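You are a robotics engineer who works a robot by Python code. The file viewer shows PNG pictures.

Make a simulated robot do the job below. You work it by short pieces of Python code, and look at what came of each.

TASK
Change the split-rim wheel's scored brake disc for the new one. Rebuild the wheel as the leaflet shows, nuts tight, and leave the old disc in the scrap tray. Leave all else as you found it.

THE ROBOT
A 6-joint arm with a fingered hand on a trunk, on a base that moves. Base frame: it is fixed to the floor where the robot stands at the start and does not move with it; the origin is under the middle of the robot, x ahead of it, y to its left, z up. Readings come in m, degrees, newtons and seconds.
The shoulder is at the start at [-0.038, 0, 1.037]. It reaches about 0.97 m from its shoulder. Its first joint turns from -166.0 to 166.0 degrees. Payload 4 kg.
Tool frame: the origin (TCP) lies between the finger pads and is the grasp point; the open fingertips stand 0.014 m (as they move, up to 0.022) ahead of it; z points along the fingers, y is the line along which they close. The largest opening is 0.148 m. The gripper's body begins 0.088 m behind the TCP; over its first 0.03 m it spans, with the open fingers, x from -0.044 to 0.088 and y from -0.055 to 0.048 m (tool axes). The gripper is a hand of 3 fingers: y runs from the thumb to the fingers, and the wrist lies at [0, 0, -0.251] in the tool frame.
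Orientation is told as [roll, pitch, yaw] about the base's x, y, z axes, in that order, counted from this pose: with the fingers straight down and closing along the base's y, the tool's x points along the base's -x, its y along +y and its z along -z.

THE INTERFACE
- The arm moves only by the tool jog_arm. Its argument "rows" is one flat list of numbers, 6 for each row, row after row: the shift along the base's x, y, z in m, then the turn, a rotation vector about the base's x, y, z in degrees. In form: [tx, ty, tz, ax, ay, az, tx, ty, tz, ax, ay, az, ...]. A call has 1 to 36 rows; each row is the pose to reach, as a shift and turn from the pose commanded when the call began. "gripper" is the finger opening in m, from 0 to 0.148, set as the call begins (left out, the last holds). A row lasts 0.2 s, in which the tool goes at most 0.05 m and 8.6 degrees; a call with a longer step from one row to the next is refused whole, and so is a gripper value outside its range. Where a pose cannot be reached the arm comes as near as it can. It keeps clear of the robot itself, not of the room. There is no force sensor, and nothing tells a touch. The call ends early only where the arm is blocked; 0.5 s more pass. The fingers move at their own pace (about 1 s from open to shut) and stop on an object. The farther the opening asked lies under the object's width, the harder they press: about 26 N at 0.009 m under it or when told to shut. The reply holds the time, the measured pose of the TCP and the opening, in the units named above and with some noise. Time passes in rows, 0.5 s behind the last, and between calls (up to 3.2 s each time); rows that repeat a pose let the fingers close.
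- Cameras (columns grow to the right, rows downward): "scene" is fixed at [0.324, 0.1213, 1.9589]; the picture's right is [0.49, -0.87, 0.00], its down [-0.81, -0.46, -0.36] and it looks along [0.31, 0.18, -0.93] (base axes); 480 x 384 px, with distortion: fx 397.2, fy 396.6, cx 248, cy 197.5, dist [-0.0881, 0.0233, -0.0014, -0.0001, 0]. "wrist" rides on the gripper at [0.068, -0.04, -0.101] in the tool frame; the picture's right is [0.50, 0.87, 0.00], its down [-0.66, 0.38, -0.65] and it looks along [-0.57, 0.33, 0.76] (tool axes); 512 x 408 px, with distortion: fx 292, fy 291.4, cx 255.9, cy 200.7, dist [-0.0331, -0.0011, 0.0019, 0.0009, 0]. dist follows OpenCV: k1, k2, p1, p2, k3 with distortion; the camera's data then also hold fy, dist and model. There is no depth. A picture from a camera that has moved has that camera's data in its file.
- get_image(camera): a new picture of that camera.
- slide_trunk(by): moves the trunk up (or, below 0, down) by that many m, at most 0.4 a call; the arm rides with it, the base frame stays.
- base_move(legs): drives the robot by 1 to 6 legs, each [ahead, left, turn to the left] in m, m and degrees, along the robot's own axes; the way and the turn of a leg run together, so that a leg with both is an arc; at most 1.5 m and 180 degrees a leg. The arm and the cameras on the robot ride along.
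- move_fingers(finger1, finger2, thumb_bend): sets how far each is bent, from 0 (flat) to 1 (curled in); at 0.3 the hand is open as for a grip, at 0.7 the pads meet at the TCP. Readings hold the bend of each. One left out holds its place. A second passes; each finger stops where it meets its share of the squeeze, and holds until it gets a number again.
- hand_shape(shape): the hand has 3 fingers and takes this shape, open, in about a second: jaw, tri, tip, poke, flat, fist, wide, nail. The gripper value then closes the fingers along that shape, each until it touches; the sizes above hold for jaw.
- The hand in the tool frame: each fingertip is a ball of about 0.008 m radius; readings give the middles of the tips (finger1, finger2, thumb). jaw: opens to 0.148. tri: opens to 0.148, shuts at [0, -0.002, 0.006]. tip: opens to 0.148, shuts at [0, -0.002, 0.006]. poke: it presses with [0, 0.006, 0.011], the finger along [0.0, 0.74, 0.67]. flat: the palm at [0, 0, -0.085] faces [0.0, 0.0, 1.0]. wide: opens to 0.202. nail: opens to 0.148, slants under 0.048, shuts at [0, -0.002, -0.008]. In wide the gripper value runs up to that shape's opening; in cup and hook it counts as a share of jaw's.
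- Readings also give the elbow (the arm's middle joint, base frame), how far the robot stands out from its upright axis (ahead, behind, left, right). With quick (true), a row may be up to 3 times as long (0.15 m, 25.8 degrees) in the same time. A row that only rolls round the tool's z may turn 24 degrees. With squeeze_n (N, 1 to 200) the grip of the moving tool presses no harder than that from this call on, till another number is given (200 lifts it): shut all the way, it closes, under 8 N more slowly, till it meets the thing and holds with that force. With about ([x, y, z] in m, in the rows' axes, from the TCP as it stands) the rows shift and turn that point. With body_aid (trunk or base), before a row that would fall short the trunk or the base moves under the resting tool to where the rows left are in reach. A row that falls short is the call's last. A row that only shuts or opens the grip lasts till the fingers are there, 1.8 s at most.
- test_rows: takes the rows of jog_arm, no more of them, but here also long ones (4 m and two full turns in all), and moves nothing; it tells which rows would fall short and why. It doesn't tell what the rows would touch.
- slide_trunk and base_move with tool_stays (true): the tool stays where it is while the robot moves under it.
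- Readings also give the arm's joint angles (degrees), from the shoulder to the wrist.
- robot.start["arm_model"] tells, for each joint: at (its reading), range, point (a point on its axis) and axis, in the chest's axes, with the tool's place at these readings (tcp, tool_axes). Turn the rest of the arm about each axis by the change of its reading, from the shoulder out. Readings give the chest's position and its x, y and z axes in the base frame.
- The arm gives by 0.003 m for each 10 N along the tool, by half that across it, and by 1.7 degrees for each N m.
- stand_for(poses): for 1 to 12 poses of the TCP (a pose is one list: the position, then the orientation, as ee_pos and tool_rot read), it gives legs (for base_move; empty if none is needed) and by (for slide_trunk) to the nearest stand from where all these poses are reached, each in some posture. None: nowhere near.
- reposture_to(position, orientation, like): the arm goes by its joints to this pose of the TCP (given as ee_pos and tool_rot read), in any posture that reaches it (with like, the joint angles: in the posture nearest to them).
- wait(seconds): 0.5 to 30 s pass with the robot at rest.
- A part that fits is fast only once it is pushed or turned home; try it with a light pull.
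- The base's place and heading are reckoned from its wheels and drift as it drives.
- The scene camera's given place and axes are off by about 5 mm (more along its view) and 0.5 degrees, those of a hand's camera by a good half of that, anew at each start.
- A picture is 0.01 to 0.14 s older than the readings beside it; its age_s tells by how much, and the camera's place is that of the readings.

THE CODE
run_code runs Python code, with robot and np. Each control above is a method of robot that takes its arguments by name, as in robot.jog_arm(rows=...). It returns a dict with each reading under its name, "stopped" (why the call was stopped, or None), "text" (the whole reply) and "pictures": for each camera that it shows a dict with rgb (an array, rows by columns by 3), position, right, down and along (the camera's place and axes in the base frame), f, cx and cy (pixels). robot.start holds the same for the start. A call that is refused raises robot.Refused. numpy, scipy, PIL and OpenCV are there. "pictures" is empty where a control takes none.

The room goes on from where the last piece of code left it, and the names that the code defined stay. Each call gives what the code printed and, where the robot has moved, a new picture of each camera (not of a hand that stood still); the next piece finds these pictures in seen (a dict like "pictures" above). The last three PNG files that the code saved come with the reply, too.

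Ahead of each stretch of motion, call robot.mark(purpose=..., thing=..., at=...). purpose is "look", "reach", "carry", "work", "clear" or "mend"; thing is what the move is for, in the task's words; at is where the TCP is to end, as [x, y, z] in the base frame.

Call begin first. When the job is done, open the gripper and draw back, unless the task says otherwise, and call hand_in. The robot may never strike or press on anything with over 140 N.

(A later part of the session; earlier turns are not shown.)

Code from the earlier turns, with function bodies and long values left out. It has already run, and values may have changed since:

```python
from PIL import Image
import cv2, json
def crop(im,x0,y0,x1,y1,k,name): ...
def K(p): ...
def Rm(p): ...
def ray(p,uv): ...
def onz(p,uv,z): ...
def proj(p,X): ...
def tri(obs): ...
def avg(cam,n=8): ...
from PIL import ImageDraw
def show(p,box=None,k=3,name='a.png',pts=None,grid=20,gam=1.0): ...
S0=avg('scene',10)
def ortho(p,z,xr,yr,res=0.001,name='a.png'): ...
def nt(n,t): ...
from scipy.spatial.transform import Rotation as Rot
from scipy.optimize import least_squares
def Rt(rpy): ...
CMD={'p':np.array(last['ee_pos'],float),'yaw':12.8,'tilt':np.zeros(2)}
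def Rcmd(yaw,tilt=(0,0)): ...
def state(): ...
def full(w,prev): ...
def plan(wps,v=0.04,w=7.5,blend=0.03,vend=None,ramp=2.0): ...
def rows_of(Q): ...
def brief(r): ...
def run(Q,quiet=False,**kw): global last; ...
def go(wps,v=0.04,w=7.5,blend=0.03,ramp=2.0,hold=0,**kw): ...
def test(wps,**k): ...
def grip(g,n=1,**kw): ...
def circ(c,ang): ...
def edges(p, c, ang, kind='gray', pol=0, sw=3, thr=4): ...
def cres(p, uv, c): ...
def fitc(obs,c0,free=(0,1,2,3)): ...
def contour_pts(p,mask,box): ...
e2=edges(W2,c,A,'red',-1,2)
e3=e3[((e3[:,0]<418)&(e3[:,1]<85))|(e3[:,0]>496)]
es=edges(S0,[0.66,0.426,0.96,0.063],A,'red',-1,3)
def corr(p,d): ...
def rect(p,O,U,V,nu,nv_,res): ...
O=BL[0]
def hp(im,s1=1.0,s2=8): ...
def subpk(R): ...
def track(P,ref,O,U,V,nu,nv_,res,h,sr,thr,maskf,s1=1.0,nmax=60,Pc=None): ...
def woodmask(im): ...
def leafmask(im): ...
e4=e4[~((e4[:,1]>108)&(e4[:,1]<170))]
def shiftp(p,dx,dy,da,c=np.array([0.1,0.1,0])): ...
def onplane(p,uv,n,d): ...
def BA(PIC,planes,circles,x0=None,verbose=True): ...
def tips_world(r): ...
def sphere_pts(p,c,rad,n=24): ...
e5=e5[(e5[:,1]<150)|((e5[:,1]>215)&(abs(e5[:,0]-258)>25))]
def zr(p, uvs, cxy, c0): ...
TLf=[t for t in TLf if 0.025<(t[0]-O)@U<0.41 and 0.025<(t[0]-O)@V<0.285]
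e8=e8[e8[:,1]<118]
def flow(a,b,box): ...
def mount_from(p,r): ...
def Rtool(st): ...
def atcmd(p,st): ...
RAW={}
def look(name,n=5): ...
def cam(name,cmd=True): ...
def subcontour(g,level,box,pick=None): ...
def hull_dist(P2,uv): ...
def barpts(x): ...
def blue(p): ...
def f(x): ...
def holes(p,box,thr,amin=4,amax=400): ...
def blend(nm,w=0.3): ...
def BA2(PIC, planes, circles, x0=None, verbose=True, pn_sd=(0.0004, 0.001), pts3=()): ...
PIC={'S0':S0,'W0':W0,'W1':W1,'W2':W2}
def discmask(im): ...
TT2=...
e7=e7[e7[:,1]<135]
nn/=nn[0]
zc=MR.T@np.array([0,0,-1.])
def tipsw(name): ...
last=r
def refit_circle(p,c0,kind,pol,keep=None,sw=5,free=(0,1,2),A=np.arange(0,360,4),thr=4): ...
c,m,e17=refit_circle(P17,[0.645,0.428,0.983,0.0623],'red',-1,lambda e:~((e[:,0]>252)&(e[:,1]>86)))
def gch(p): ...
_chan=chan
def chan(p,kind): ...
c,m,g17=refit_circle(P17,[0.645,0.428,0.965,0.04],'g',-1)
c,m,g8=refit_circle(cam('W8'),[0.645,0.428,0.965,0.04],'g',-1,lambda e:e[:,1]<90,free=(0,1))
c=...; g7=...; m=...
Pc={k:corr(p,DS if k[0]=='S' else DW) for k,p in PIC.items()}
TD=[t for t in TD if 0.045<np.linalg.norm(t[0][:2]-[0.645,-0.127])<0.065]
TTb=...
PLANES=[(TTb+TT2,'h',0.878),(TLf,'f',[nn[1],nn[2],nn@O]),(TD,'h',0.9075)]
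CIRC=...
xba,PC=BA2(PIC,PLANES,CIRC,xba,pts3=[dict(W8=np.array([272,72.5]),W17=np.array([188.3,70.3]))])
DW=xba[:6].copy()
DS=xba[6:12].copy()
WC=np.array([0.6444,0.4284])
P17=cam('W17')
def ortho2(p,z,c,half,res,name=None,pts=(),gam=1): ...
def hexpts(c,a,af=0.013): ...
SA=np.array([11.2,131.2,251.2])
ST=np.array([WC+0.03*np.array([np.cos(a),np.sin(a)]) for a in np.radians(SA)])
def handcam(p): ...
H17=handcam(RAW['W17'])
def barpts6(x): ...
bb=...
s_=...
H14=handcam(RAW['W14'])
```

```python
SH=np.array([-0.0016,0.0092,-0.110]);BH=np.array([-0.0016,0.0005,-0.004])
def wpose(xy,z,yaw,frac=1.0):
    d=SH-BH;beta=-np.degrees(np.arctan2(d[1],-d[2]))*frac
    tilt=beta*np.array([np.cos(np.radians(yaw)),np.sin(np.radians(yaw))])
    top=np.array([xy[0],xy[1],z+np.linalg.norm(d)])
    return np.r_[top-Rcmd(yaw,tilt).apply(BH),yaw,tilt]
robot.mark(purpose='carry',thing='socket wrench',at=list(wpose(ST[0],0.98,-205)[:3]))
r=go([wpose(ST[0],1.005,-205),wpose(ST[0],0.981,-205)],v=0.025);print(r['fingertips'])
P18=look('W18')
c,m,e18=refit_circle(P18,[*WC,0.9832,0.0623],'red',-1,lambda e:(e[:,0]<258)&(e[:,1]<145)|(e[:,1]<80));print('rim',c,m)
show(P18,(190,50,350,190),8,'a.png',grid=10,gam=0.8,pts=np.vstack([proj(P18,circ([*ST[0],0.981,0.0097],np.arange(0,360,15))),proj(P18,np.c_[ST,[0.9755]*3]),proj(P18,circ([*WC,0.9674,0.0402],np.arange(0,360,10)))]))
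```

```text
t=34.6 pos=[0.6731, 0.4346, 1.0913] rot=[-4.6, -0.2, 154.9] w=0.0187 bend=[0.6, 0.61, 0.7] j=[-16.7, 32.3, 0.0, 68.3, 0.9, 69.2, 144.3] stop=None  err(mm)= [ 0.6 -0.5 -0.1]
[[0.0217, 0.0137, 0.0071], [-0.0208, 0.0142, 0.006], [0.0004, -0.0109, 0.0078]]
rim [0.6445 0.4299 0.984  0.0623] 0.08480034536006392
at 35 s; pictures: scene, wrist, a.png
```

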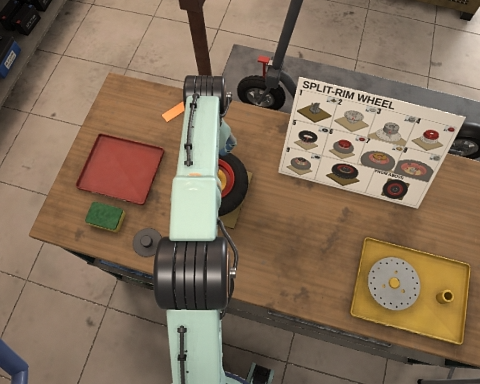

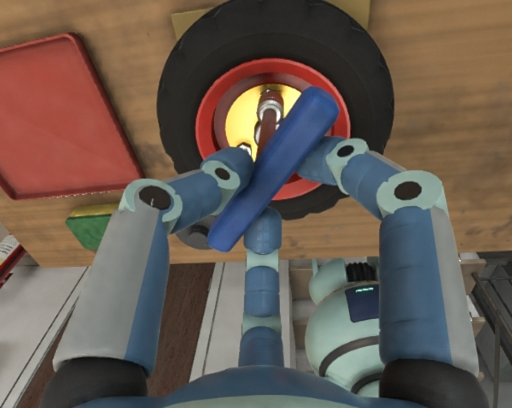

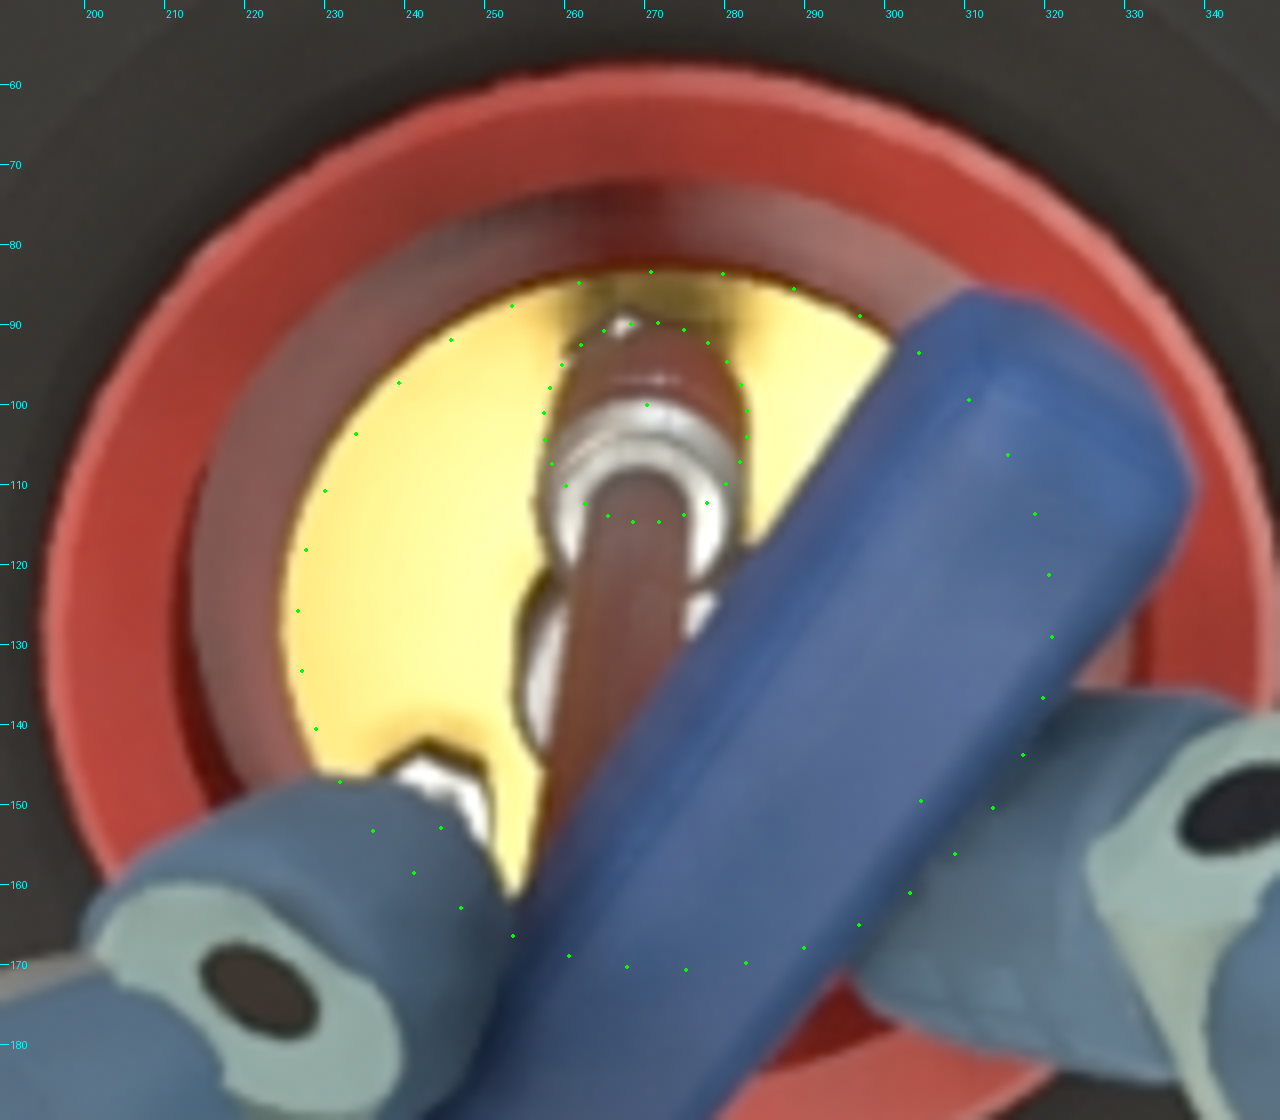

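```python
def occl_mask(p):
    im=cv2.GaussianBlur(p['rgb'].astype(np.float32),(0,0),1);r_,g_,b_=im[...,0],im[...,1],im[...,2]
    m=(b_>r_+10)|((g_>r_+6)&(g_>70))
    return cv2.dilate(m.astype(np.uint8),np.ones((7,7)))>0
def rimfit(P,c0=None,sw=6):
    M=occl_mask(P)
    c,m,e=refit_circle(P,c0 if c0 is not None else [*WC,0.9835,0.0623],'red',-1,lambda e:~M[e[:,1].round().astype(int),e[:,0].round().astype(int)],sw=sw,A=np.arange(0,360,3),thr=8)
    return c,m,e
def wstat(name,box=(190,50,350,190),fn='a.png'):
    P=look(name,4);c,m,e=rimfit(P)
    print('rim off(mm)',np.round((c[:3]-[*WC,0.9835])*1000,1),round(m,2),len(e),'tips',last['fingertips'])
    if fn: show(P,box,6,fn,grid=10,gam=0.8)
    return P,c
robot.mark(purpose='work',thing='nut',at=list(wpose(ST[0],0.9685,-205)[:3]))
N0=ST[0]+[0.0001,0.0015]
r=go([wpose(N0,0.978,-205),wpose(N0,0.9695,-205)],v=0.005)
P19,c=wstat('W19')
```

```text
t=35.8 pos=[0.6723, 0.4372, 1.0822] rot=[-4.9, 0.0, 155.0] w=0.0184 bend=[0.6, 0.61, 0.7] j=[-16.9, 32.7, 0.0, 69.2, 0.9, 67.8, 144.3] stop=None  err(mm)= [-0.3  0.6  2.3]
rim off(mm) [ 0.2  0.9 -3. ] 0.09 77 tips [[0.022, 0.0137, 0.0057], [-0.0197, 0.0149, 0.0063], [-0.0002, -0.0118, 0.0078]]
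at 36 s; pictures: scene, wrist, a.png
```

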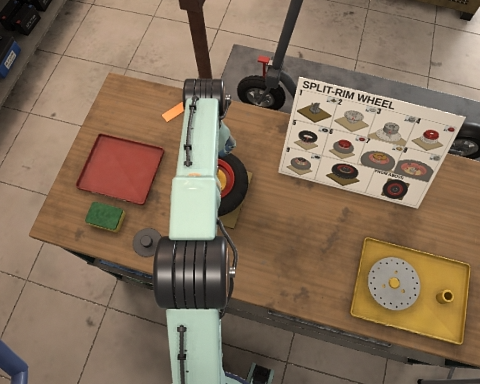

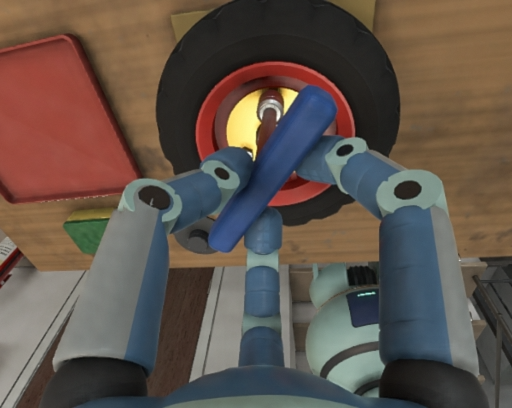

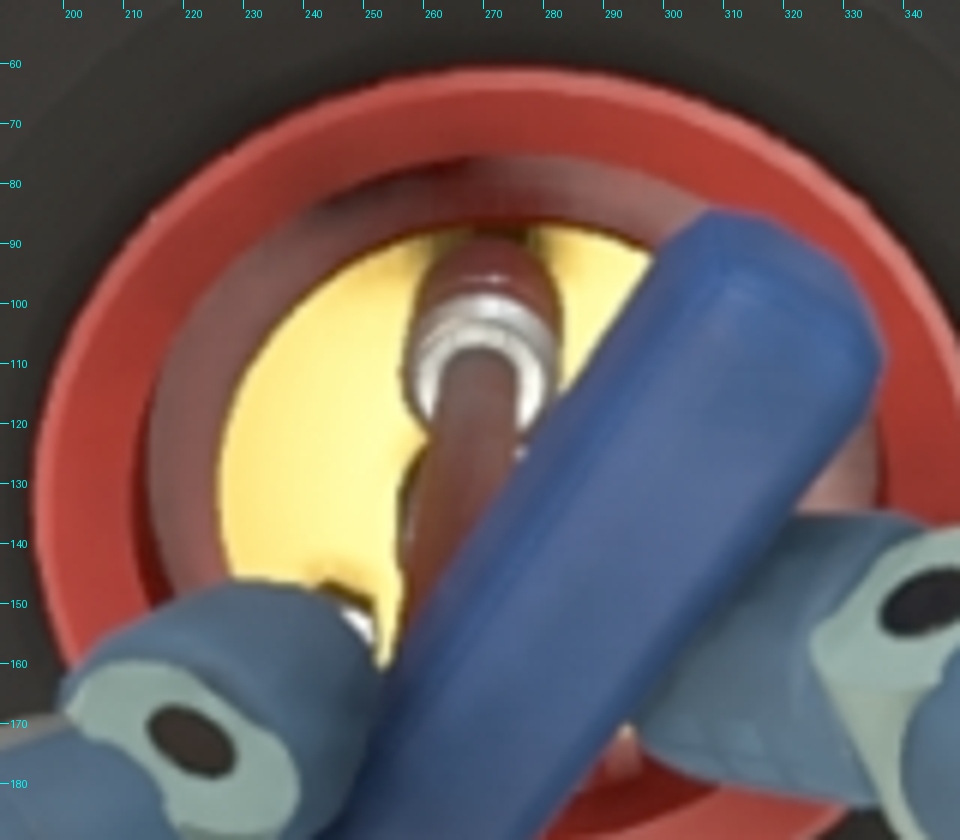

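```python
r=go([wpose(N0,0.9695,y) for y in(-198,-192,-186)],w=4,blend=0,ramp=0)
P20,c=wstat('W20')
```

```text
t=37.0 pos=[0.6735, 0.4377, 1.0793] rot=[-4.5, -0.1, 173.7] w=0.0189 bend=[0.6, 0.61, 0.7] j=[-16.4, 33.6, 0.0, 67.9, 1.9, 69.3, 124.8] stop=None  err(mm)= [ 1.1  1.6 -0.6]
rim off(mm) [-0.2  0.1  0.3] 0.09 67 tips [[0.021, 0.0151, 0.0059], [-0.0209, 0.0125, 0.0062], [-0.0002, -0.0118, 0.0078]]
at 37 s; pictures: scene, wrist, a.png
```

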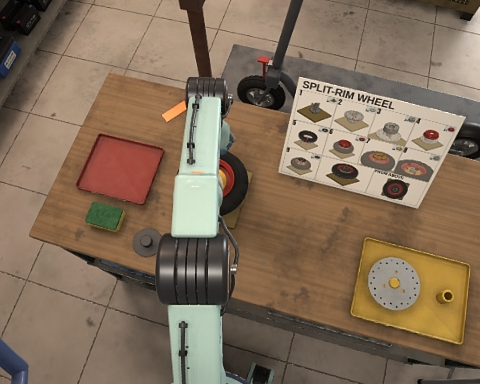

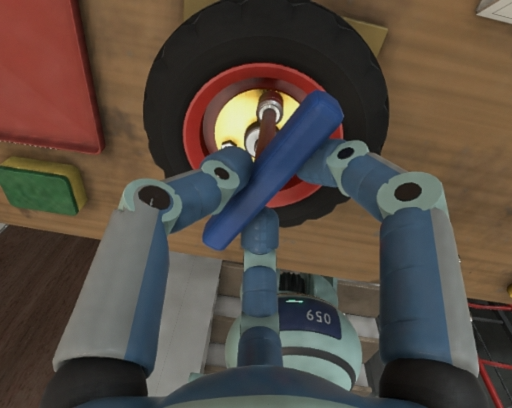

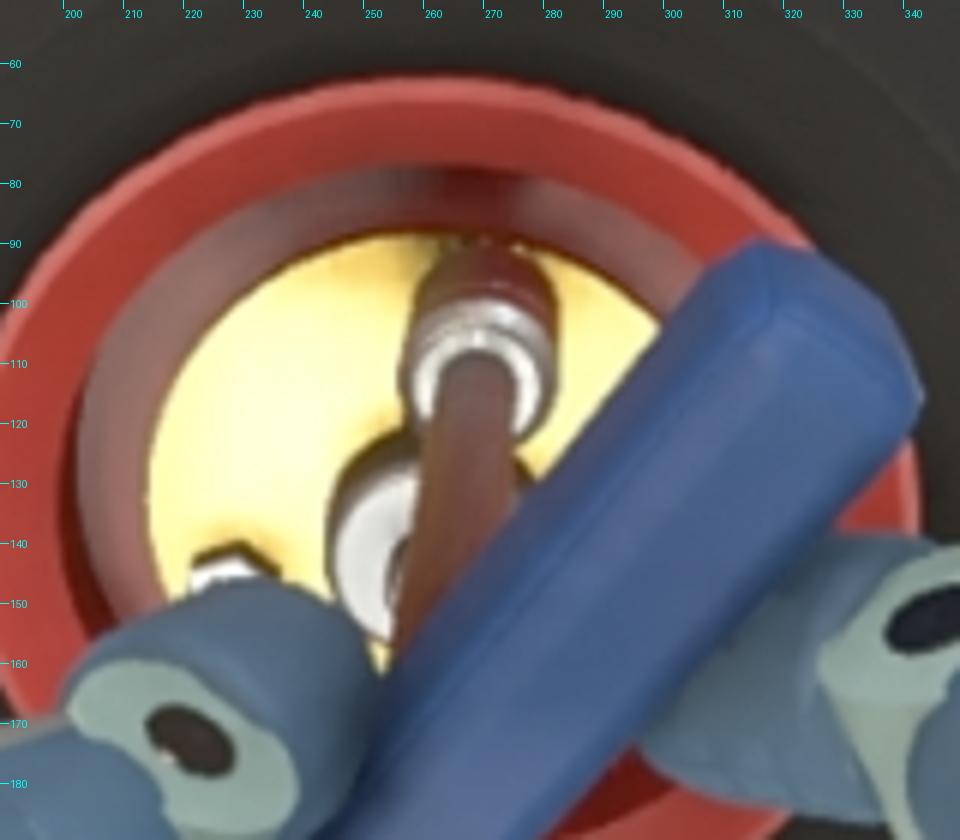

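```python
def barfit(name):
    H=handcam(RAW[name]);im=cv2.GaussianBlur(H['rgb'].astype(np.float32),(0,0),0.8)
    g=(im[...,2]-2*im[...,1]+im[...,0])/(im.sum(2)+30)*300
    g=np.minimum(g,(im[...,2]-im[...,0])/(im.sum(2)+30)*100)
    bb=subcontour(g,9,(150,50,400,290))
    def f(x): return np.r_[hull_dist(proj(H,barpts6([x[0],x[1],x[2],x[3],x[4],x[5]])),bb),(x[2]+0.004)/0.0003,(x[3]-0.05)/0.01,x[4]/0.01]
    s=least_squares(f,[-0.001,0.0005,-0.004,0.05,0,0],x_scale=[.001]*3+[.02]*3,loss='soft_l1',f_scale=.4)
    return np.round(np.r_[s.x[:3]*1000,np.degrees(s.x[3:]),np.median(abs(s.fun))],1)
for k in('W15','W17','W18','W19','W20'): print(k,barfit(k))
ys=np.linspace(-186,-150,7)[1:]
r=go([wpose(N0,0.9665,y,1-(i+1)/6) for i,y in enumerate(ys)],w=5,blend=0,ramp=0)
P21,c=wstat('W21');print(barfit('W21'))
```

```text
W15 [ 0.5  4.4 -5.   4.8  0.3  0.4  0.4]
W17 [-0.7 -0.1 -3.9 11.   3.4  1.6  0.5]
W18 [ 0.9  1.4 -7.8  7.5  0.1  0.1  0.6]
W19 [ 0.6  0.7 -6.7  8.   0.7  1.2  0.5]
W20 [ 0.2  0.8 -6.4 12.   1.  -3.   0.7]
t=38.9 pos=[0.6731, 0.4378, 1.0788] rot=[-0.2, 0.0, -150.0] w=0.0189 bend=[0.6, 0.61, 0.7] j=[-17.9, 35.8, 0.0, 64.0, -1.9, 73.7, 91.3] stop=None  err(mm)= [0.8 2.4 1.9]
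rim off(mm) [-0.1 -0.9 -2.5] 0.06 63 tips [[0.021, 0.0151, 0.0059], [-0.0209, 0.0125, 0.0062], [-0.0002, -0.0118, 0.0078]]
[-0.2  0.8 -5.2  6.7  1.5 -2.7  0.4]
at 39 s; pictures: scene, wrist, a.png
```

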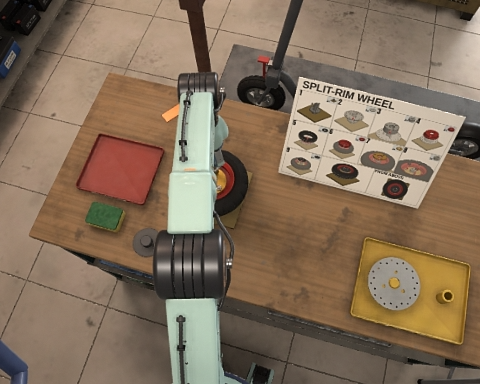

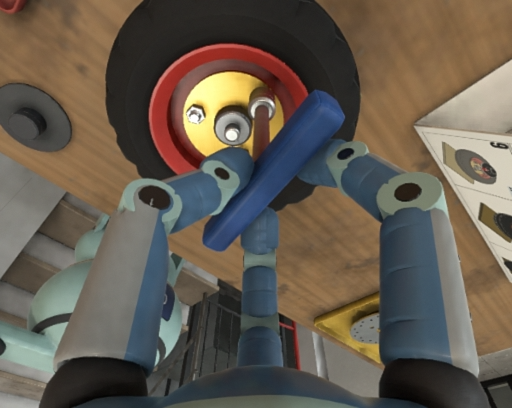

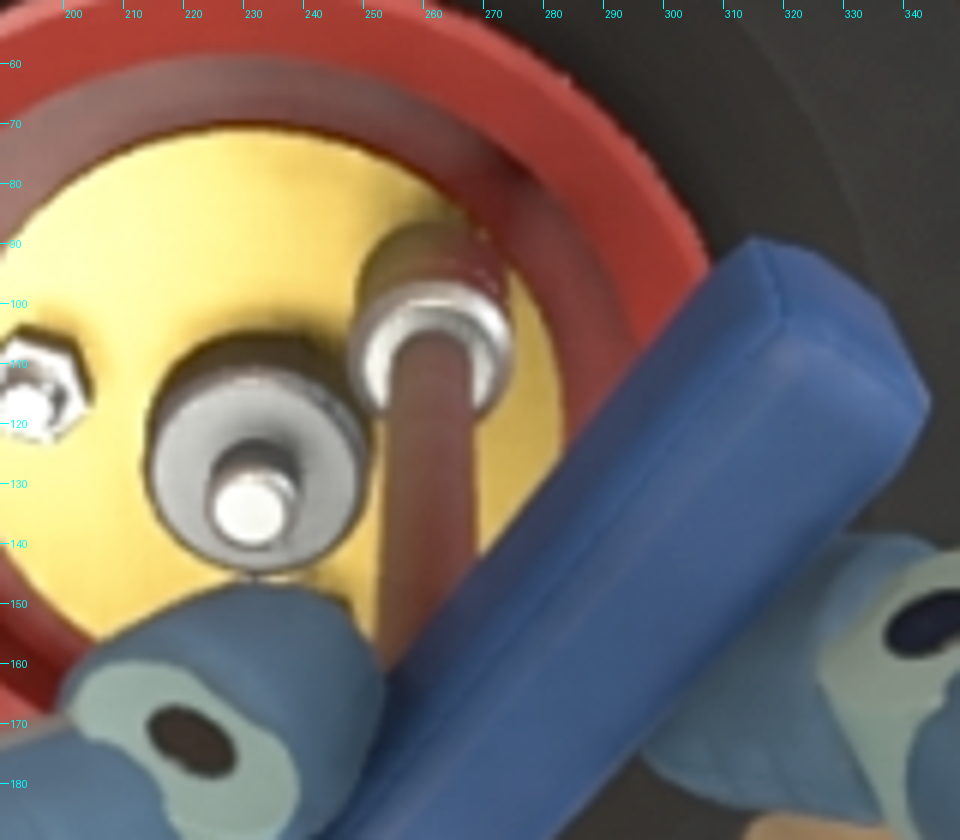

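```python
def roll(to,w=20,**kw):
    s0=state();d=to-s0[3];n=max(1,int(np.ceil(abs(d)/w)))
    while True:
        k=np.arange(n)+1;sp=np.minimum(1,np.minimum(k,n+1-k)/2.0)
        if sp.sum()*w>=abs(d): break
        n+=1
    Q=np.repeat([s0],n,0);Q[:,3]+=d*np.cumsum(sp)/sp.sum()
    return run(Q,**kw)
r=roll(100)
P22,c=wstat('W22');print(barfit('W22'))
```

```text
t=42.1 pos=[0.6741, 0.436, 1.0798] rot=[-0.3, 0.2, 99.8] w=0.0187 bend=[0.61, 0.61, 0.7] j=[-18.0, 35.6, 0.0, 64.3, -2.4, 73.4, -158.5] stop=None  err(mm)= [1.8 0.6 2.9]
rim off(mm) [-0.8  1.  -2.1] 0.09 79 tips [[0.0196, 0.0156, 0.0066], [-0.0209, 0.0125, 0.0062], [-0.0002, -0.0118, 0.0078]]
[ 1.   0.6 -6.4  3.1  1.3 -2.   0.8]
at 42 s; pictures: scene, wrist, a.png
```

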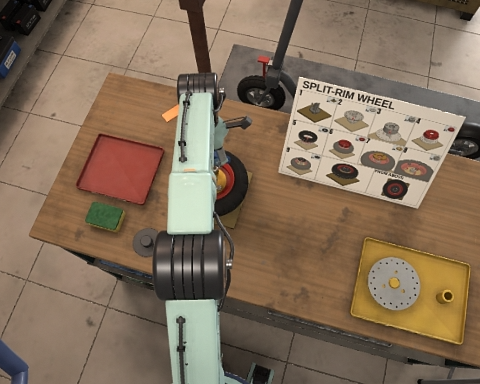

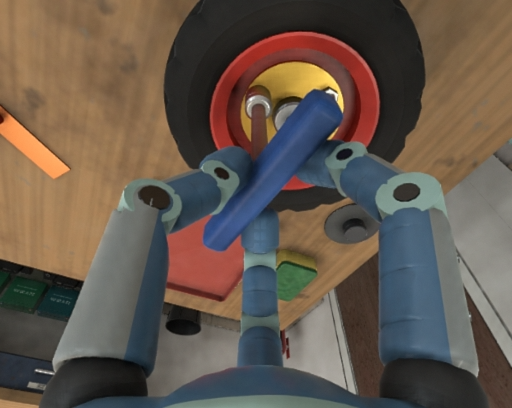

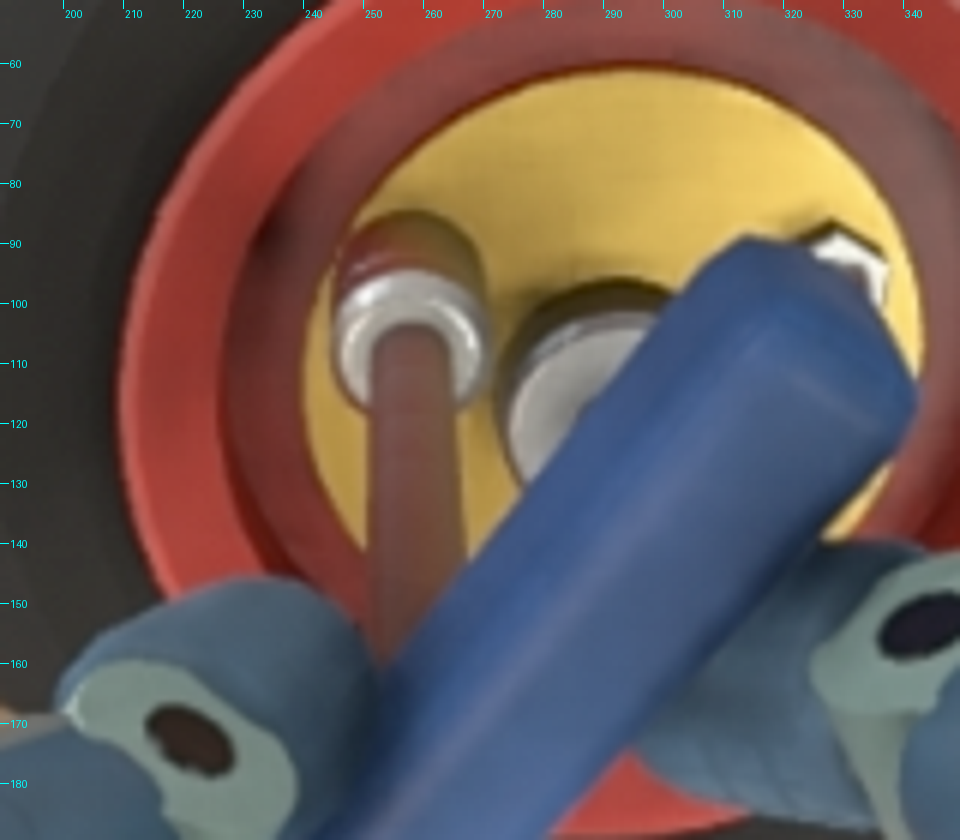

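```python
p=CMD['p'].copy()
r=go([[p[0],p[1],p[2]+0.04]],v=0.012)
P23,c=wstat('W23',fn=None);print(barfit('W23'))
show(P23,(215,50,305,130),12,'a.png',grid=10,gam=0.8)
ortho2(P23,0.9735,ST[0]+c[:2]-WC,0.014,0.00004,'b.png',hexpts(ST[0]+c[:2]-WC,11))
```

```text
t=43.5 pos=[0.673, 0.4356, 1.1158] rot=[0.0, 0.1, 99.9] w=0.0182 bend=[0.61, 0.61, 0.7] j=[-18.1, 34.8, 0.0, 59.6, -2.2, 79.2, -158.6] stop=None  err(mm)= [ 0.7  0.2 -1.1]
rim off(mm) [0.4 1.2 1.3] 0.1 83 tips [[0.0196, 0.0156, 0.0066], [-0.0209, 0.0125, 0.0062], [-0.0002, -0.0118, 0.0078]]
[ 0.6  0.  -5.7  8.3  2.7 -1.2  0.6]
at 43 s; pictures: scene, wrist, a.png, b.png
```

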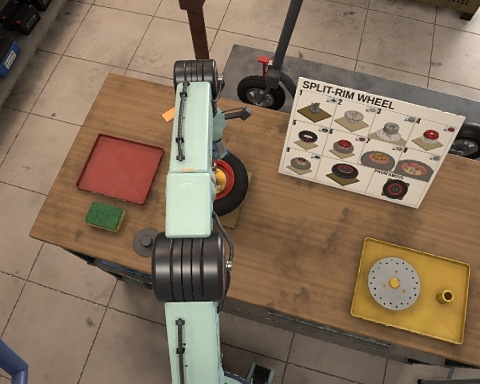

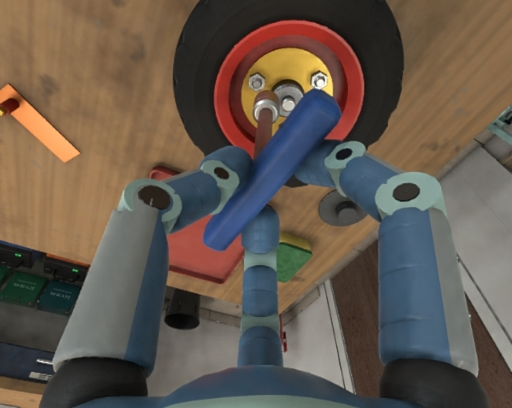

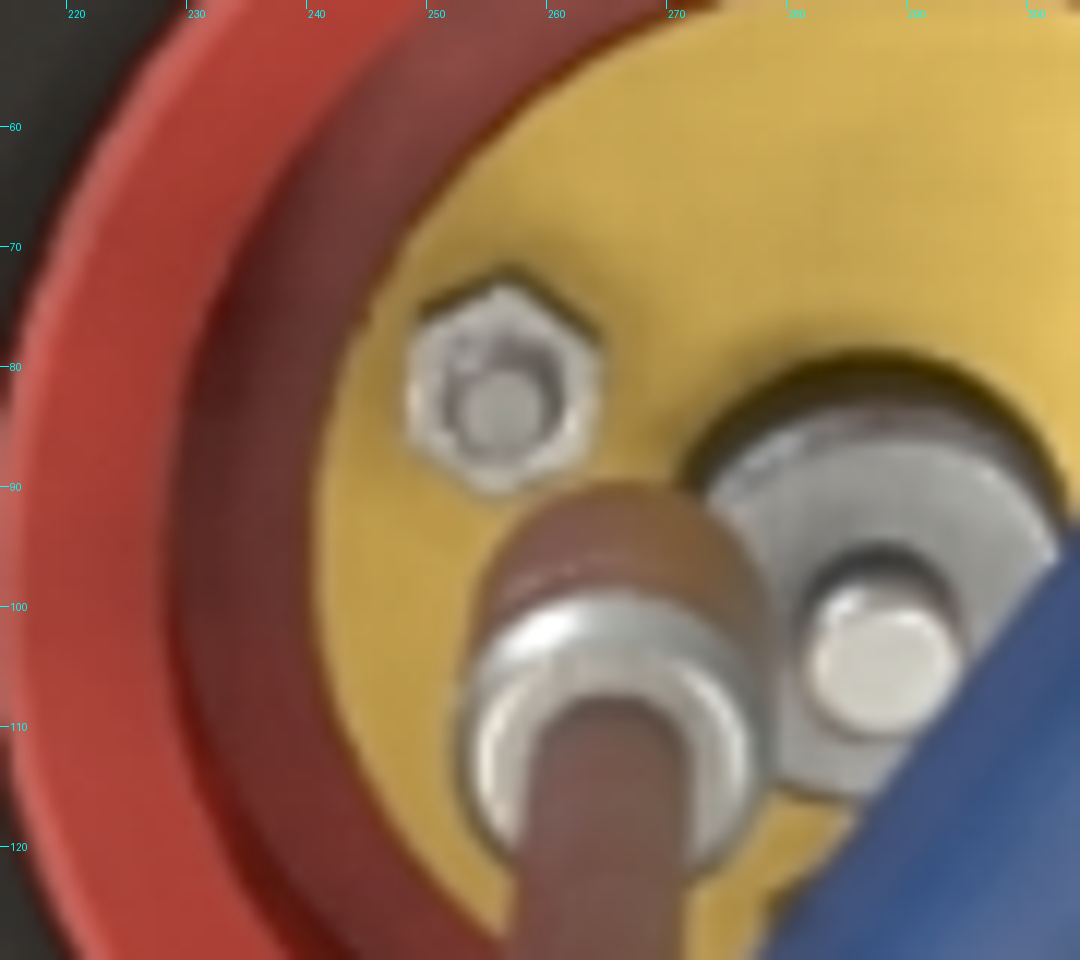

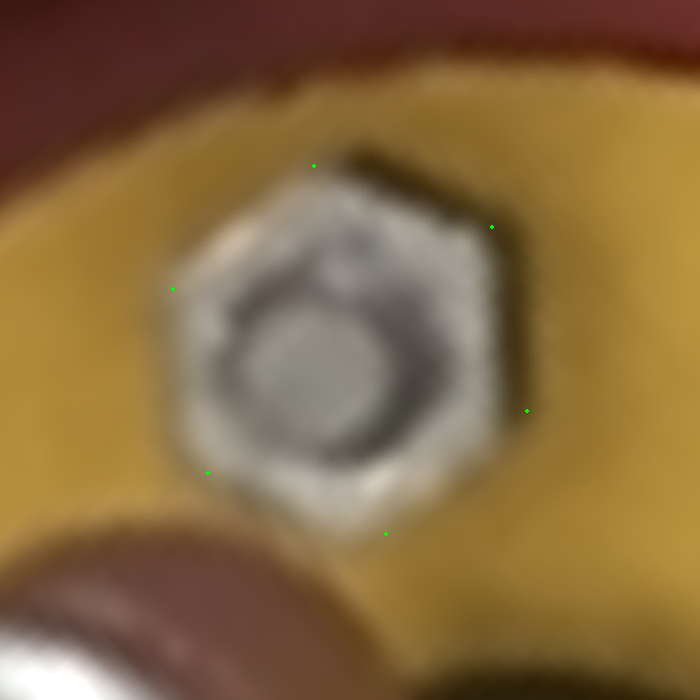

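```python
def reloc(P,c):  # shift camera so that the rim sits at its known place
    q=dict(P);q['position']=P['position']-(c[:3]-[*WC,0.9835]);return q
Q23=reloc(P23,c);Q17=reloc(P17,rimfit(P17)[0])
def nutview(Q,i,z,a,res=0.00005):
    im=ortho2(Q,z,ST[i],0.011,res,None,np.vstack([hexpts(ST[i],a),[ST[i]]]));return im
Image.fromarray(np.vstack([np.hstack([nutview(Q23,0,0.9735,2),nutview(Q23,2,0.9735,11),nutview(Q17,0,0.9735,11)]),np.hstack([nutview(Q23,0,0.977,2),nutview(Q23,2,0.977,11),nutview(Q17,0,0.977,11)])])).save('a.png')
for Q,i in((Q23,0),(Q23,2),(Q17,0)):
    d=np.r_[ST[i],0.975]-Q['position'];print(d[:2]/-d[2])
```

```text
[-0.2216  0.2618]
[-0.3807  0.1226]
[-0.1809  0.0469]
at 43 s; pictures: a.png
```

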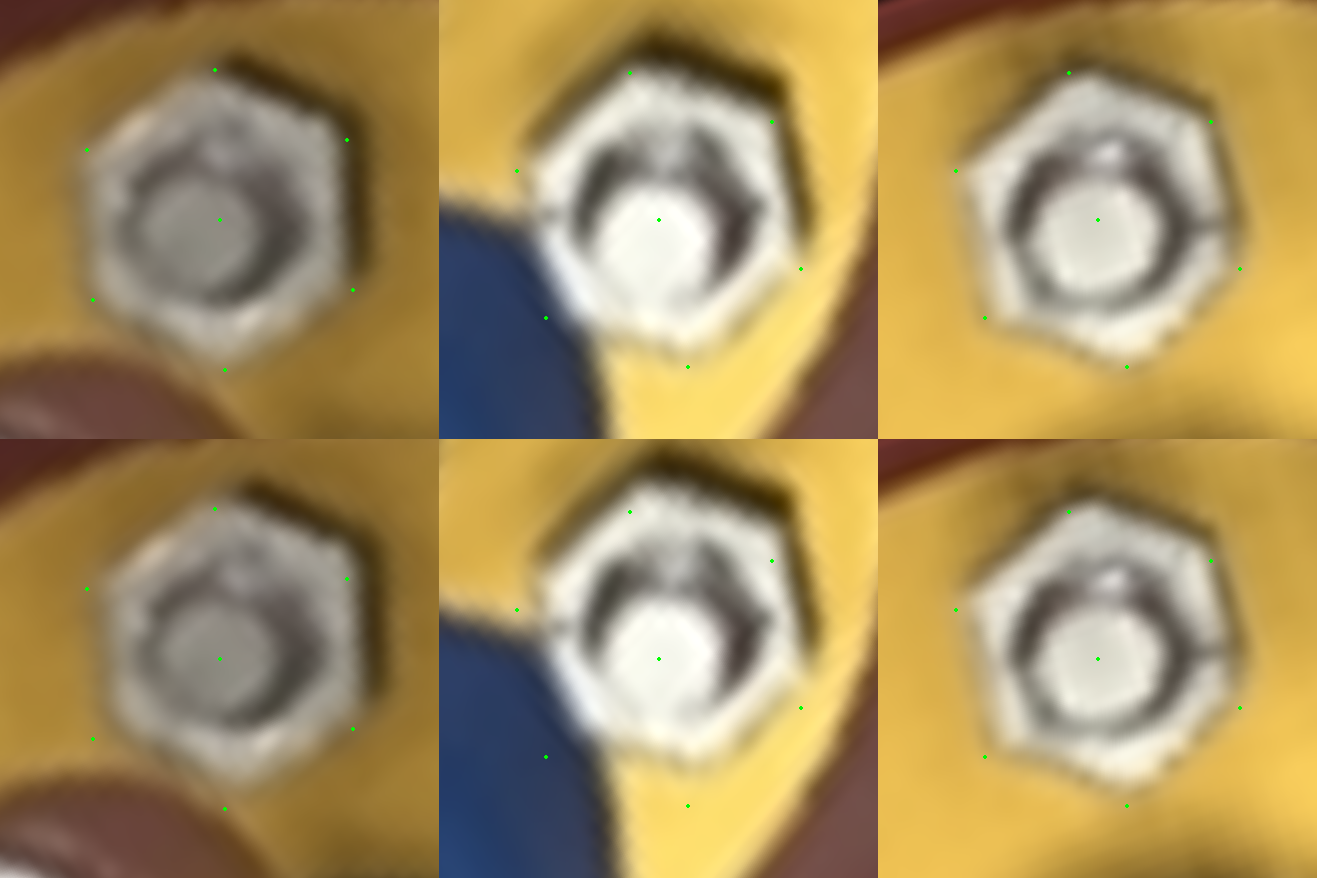

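```python
def cgrad(p,s=0.7):
    im=np.log(cv2.GaussianBlur(p['rgb'].astype(np.float32),(0,0),s)+25)
    return cv2.Sobel(im,cv2.CV_32F,1,0,ksize=3)/8,cv2.Sobel(im,cv2.CV_32F,0,1,ksize=3)/8
def samp(G,uv): return cv2.remap(G,uv[:,0].astype(np.float32)[None],uv[:,1].astype(np.float32)[None],cv2.INTER_LINEAR)[0]
def sock_outline(H,sx,sy,L=-0.110):
    b=np.array([sx,sy,L]);ax=BH-b;ax/=np.linalg.norm(ax)
    v=H['position']-b;e1=v-ax*(v@ax);e1/=np.linalg.norm(e1);e2=np.cross(ax,e1)
    segs=[];t=np.radians(np.linspace(-85,85,25))
    segs.append(b+0.0097*(np.outer(np.cos(t),e1)+np.outer(np.sin(t),e2)))
    for sg in(-1,1):
        segs.append(b+np.outer(np.linspace(0.002,0.02,7),ax)+sg*0.0098*e2)
        segs.append(b+np.outer(np.linspace(0.034,0.05 if (proj(H,b+sg*0.01*e2)[0,0]>proj(H,b)[0,0]) else 0.075,8),ax)+sg*0.0049*e2)
    UV=[];N=[]
    for S in segs:
        uv=proj(H,S);d=np.gradient(uv,axis=0);d/=np.linalg.norm(d,axis=1,keepdims=True);UV.append(uv);N.append(np.c_[d[:,1],-d[:,0]])
    return np.vstack(UV),np.vstack(N)
def sockfit(name,rng=((-0.008,0.006),(-0.008,0.013))):
    H=handcam(RAW[name]);gx,gy=cgrad(H)
    def sc(x):
        uv,N=sock_outline(H,*x);g=samp(gx,uv)*N[:,:1]+samp(gy,uv)*N[:,1:];return np.sqrt(np.minimum(np.linalg.norm(g,axis=1),0.3)).mean()
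    best=max(((sc((a,b)),a,b) for a in np.arange(*rng[0],0.0007) for b in np.arange(*rng[1],0.0007)))
    best=max(((sc((best[1]+a,best[2]+b)),best[1]+a,best[2]+b) for a in np.arange(-6,7)*0.0001 for b in np.arange(-6,7)*0.0001))
    return np.array(best[1:]),best[0]
tiles=[]
for k in('W16','W17','W18','W19','W20','W21','W22','W23'):
    sxy,q=sockfit(k);print(k,np.round(sxy*1000,1),round(q,3));H=handcam(RAW[k]);show(H,(238,75,298,165),5,'t.png',pts=sock_outline(H,*sxy)[0],grid=0);tiles.append(np.array(Image.open('t.png')))
Image.fromarray(np.vstack([np.hstack(tiles[:4]),np.hstack(tiles[4:])])).save('a.png')
import os;os.remove('t.png')
r=roll(-207)
P24,c=wstat('W24',fn=None);sxy,q=sockfit('W24');print(sxy,q,barfit('W24'))
```

```text
W16 [ 5.3 12.3] 0.425
W17 [ 4.8 12.1] 0.44
W18 [-2.7  8.8] 0.494
W19 [-2.1  8.8] 0.47
W20 [ 4.5 12.2] 0.487
W21 [5.5 6.1] 0.489
W22 [5.9 2.2] 0.471
W23 [0.  6.2] 0.408
t=47.2 pos=[0.6736, 0.4349, 1.1152] rot=[0.0, -0.2, 152.9] w=0.0180 bend=[0.61, 0.61, 0.7] j=[-17.9, 34.9, 0.0, 59.5, -1.9, 79.2, 148.1] stop=None  err(mm)= [ 1.3 -0.5 -1.7]
rim off(mm) [-0.1  0.9  0.6] 0.09 64 tips [[0.0195, 0.0139, 0.0057], [-0.0204, 0.0128, 0.0057], [-0.0002, -0.0118, 0.0078]]
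[-0.0002  0.0065] 0.5209631792350763 [ 0.9  0.6 -7.7  6.9 -0.1 -2.5  0.6]
at 47 s; pictures: scene, wrist, a.png
```

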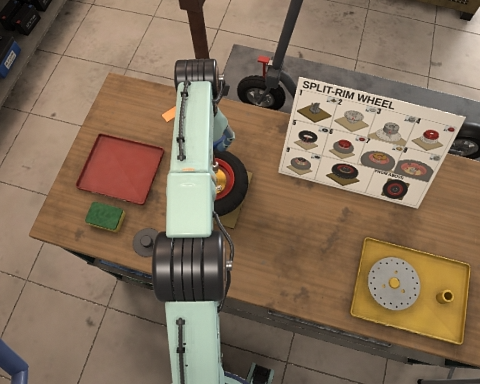

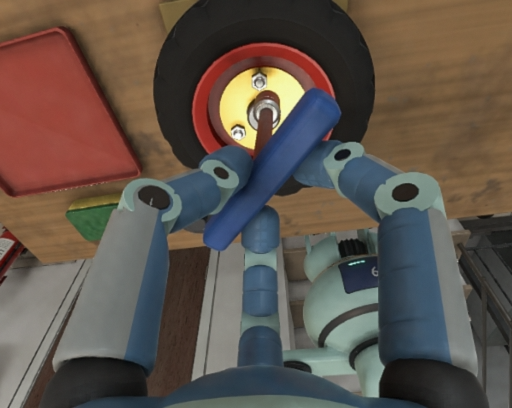

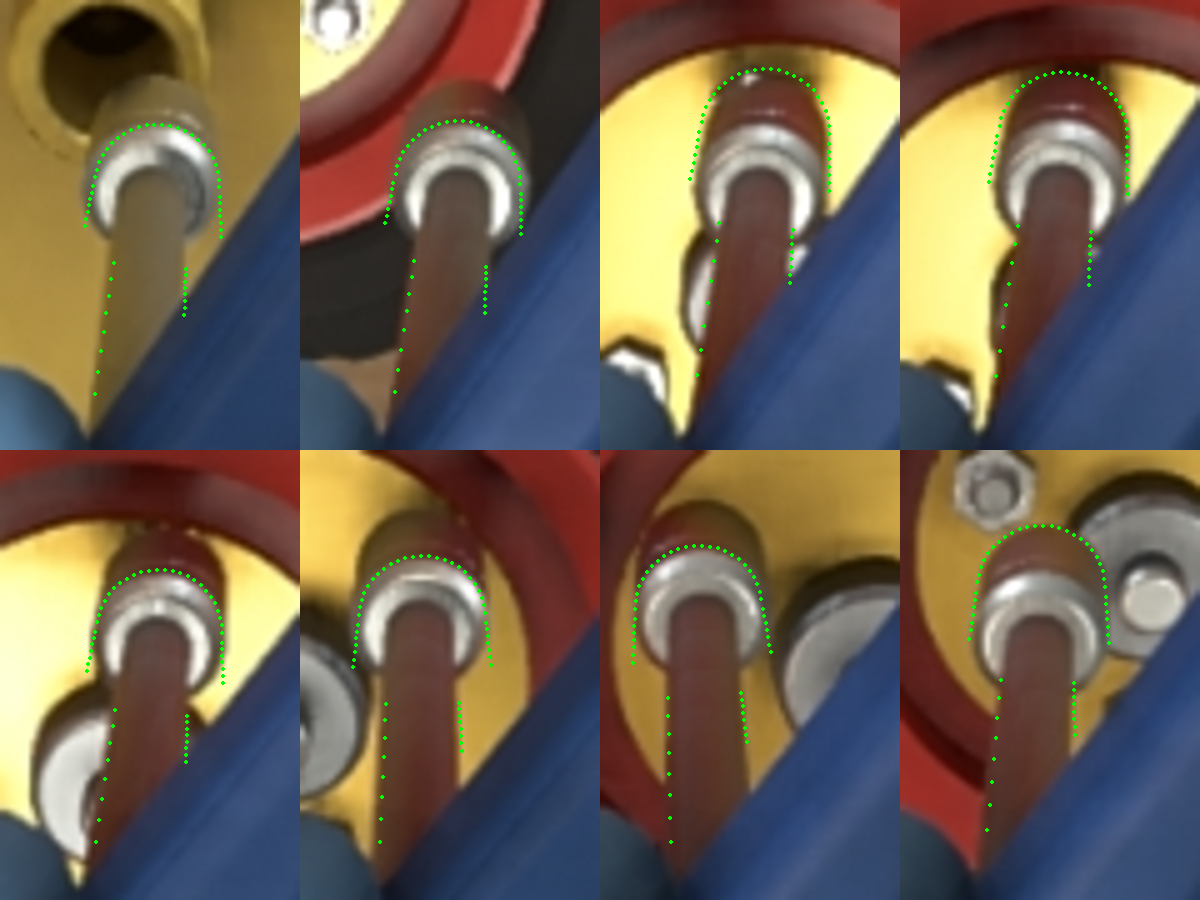

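```python
BH=np.array([-0.0008,0.0002,-0.004])
def sock_model(H,sx,sy,hs=(0.0185,0.0093,0.0255,0.0048),L=-0.110):
    b=np.array([sx,sy,L]);ax=BH-b;ax/=np.linalg.norm(ax)
    v=H['position']-b;e1=v-ax*(v@ax);e1/=np.linalg.norm(e1);e2=np.cross(ax,e1)
    UV=[];N=[]
    for h,rr,lim,sg,n in((hs[0],hs[1],45,1,12),(hs[2],hs[3],100,-1,24)):
        t=np.radians(np.linspace(-lim,lim,n));c0=b+ax*h
        uv=proj(H,c0+rr*(np.outer(np.cos(t),e1)+np.outer(np.sin(t),e2)));d=proj(H,c0)-uv
        UV.append(uv);N.append(sg*d/np.linalg.norm(d,axis=1,keepdims=True))
    return np.vstack(UV),np.vstack(N)
def sock_score(H,G,x,hs):
    uv,N=sock_model(H,x[0],x[1],hs);return (samp(G[0],uv).mean(1)*N[:,0]+samp(G[1],uv).mean(1)*N[:,1]).mean()
def lgrad(p):
    im=cv2.GaussianBlur(p['rgb'].astype(np.float32),(0,0),0.6);im=np.repeat(im[...,2:],3,2)
    return cv2.Sobel(im,cv2.CV_32F,1,0,ksize=3)/8,cv2.Sobel(im,cv2.CV_32F,0,1,ksize=3)/8
HS=(0.0185,0.0093,0.0255,0.0048)
def sockfit(name):
    H=handcam(RAW[name]);G=lgrad(H)
    best=max(((sock_score(H,G,(a,b),HS),a,b) for a in np.arange(-0.009,0.009,0.0007) for b in np.arange(-0.008,0.014,0.0007)))
    best=max(((sock_score(H,G,(best[1]+a,best[2]+b),HS),best[1]+a,best[2]+b) for a in np.arange(-6,7)*0.0001 for b in np.arange(-6,7)*0.0001))
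    return np.array(best[1:]),best[0]
def inhand(name,X):  # world point -> hand frame, using the rim as seen in that picture
    P=cam(name);c=rimfit(P)[0];st=RAW[name]['st']
    return Rcmd(st[3],st[4:]).inv().apply(np.array(X)+(c[:3]-[*WC,0.9835])-st[:3])
from scipy.optimize import minimize
GT={k:inhand(k,[*ST[0],0.9685]) for k in('W20','W21','W22')};print(GT)
HG={k:(handcam(RAW[k]),lgrad(RAW[k])) for k in GT}
res=minimize(lambda h:-sum(sock_score(*HG[k],GT[k][:2],np.array(h)/1000) for k in GT),np.array(HS)*1000,method='Nelder-Mead');print(res.x,res.fun)
HS=tuple(res.x/1000)
tiles=[]
for k in('W16','W17','W18','W19','W20','W21','W22','W23','W24'):
    sxy,q=sockfit(k);print(k,np.round(sxy*1000,1),round(q,3));H=handcam(RAW[k]);show(H,(238,75,298,135),5,'t.png',pts=np.vstack([sock_model(H,*sxy,HS)[0],sock_outline(H,*sxy)[0][:25]]),grid=0);tiles.append(np.array(Image.open('t.png')))
Image.fromarray(np.vstack([np.hstack(tiles[1:5]),np.hstack(tiles[5:])])).save('a.png');os.remove('t.png')
```

```text
{'W20': array([-0.0014,  0.0107, -0.1106]), 'W21': array([-0.0002,  0.0025, -0.1108]), 'W22': array([-0.0002, -0.0007, -0.1105])}
[20.297  10.0683 21.1671  4.8129] -105.13061128529367
W16 [-0.4  8.6] 33.335
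W17 [-1.   9.9] 46.542
W18 [-1.1 10. ] 46.143
W19 [-1.8  9.6] 45.847
W20 [-1.1  9.7] 48.419
W21 [-0.2  2.3] 38.235
W22 [-0.  -1.1] 33.184
W23 [0.3 6.5] 31.063
W24 [-0.2  6.9] 45.997
at 47 s; pictures: a.png
```

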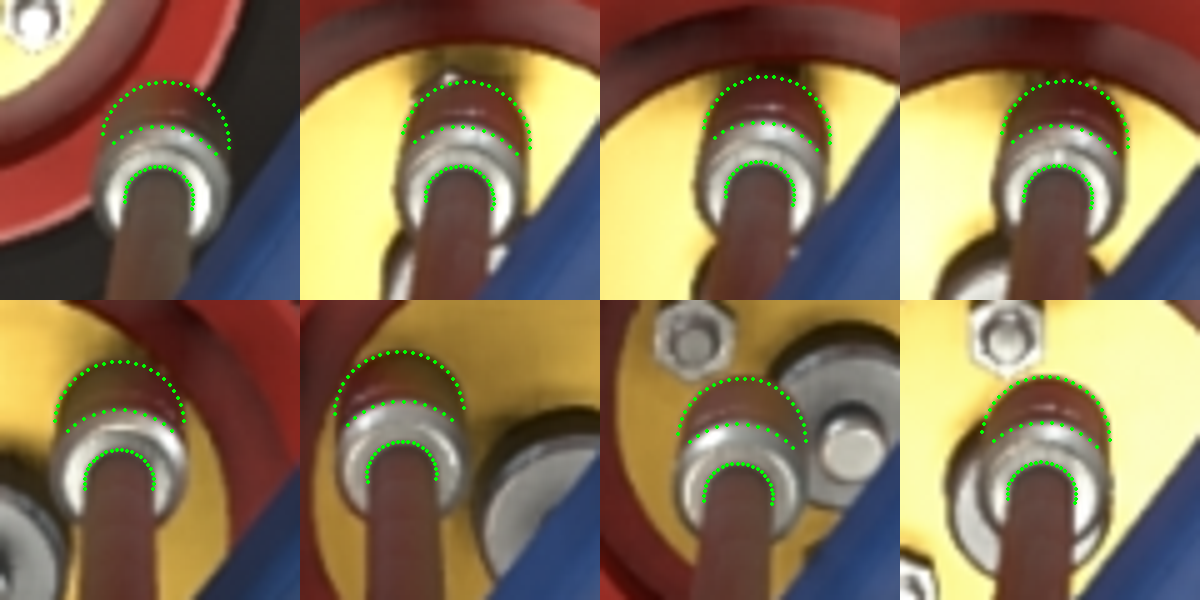

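```python
WO=np.array([0.0,0.0009]);NW=[100]
def nm(): NW[0]+=1;return 'W%d'%NW[0]
def seat(i,y0,ztop,zc=0.9672,sgn=1,xy=None):
    N=(ST[i] if xy is None else xy)+WO
    wp=[wpose(N,ztop+0.006,y0),wpose(N,ztop+0.002,y0)]
    Q1=plan(wp,v=0.02,w=7.5,blend=0.003)
    zs=np.linspace(ztop+0.002,zc,4)[1:]
    Q2=[wpose(N,z,y0+sgn*k) for k,z in enumerate(zs)]+[wpose(N,zc,y0+sgn*5,0.66),wpose(N,zc,y0+sgn*10,0.33),wpose(N,zc,y0+sgn*14,0)]
    r=run(np.r_[Q1,Q2],quiet=True)
    k=nm();P=look(k,3);c=rimfit(P)[0];sxy,q=sockfit(k)
    d=inhand(k,[*ST[i],0.9685])[:2]-sxy;zs=zc-(c[2]-0.9835)
    print(k,'seat: socket z %.4f'%zs,'stud-socket(mm)',np.round(d*1000,1),'rim off',np.round((c[:2]-WC)*1000,1),'bar',barfit(k)[5])
    return zs,d,k
SH=np.r_[sockfit('W24')[0],-0.110]
zs,d,k=seat(0,-207,0.977)
show(cam(k),(190,50,350,190),6,'a.png',grid=10,gam=0.8)
```

```text
W101 seat: socket z 0.9687 stud-socket(mm) [-0.1  0.6] rim off [-1.1 -0.5] bar -2.5
at 49 s; pictures: scene, wrist, a.png
```

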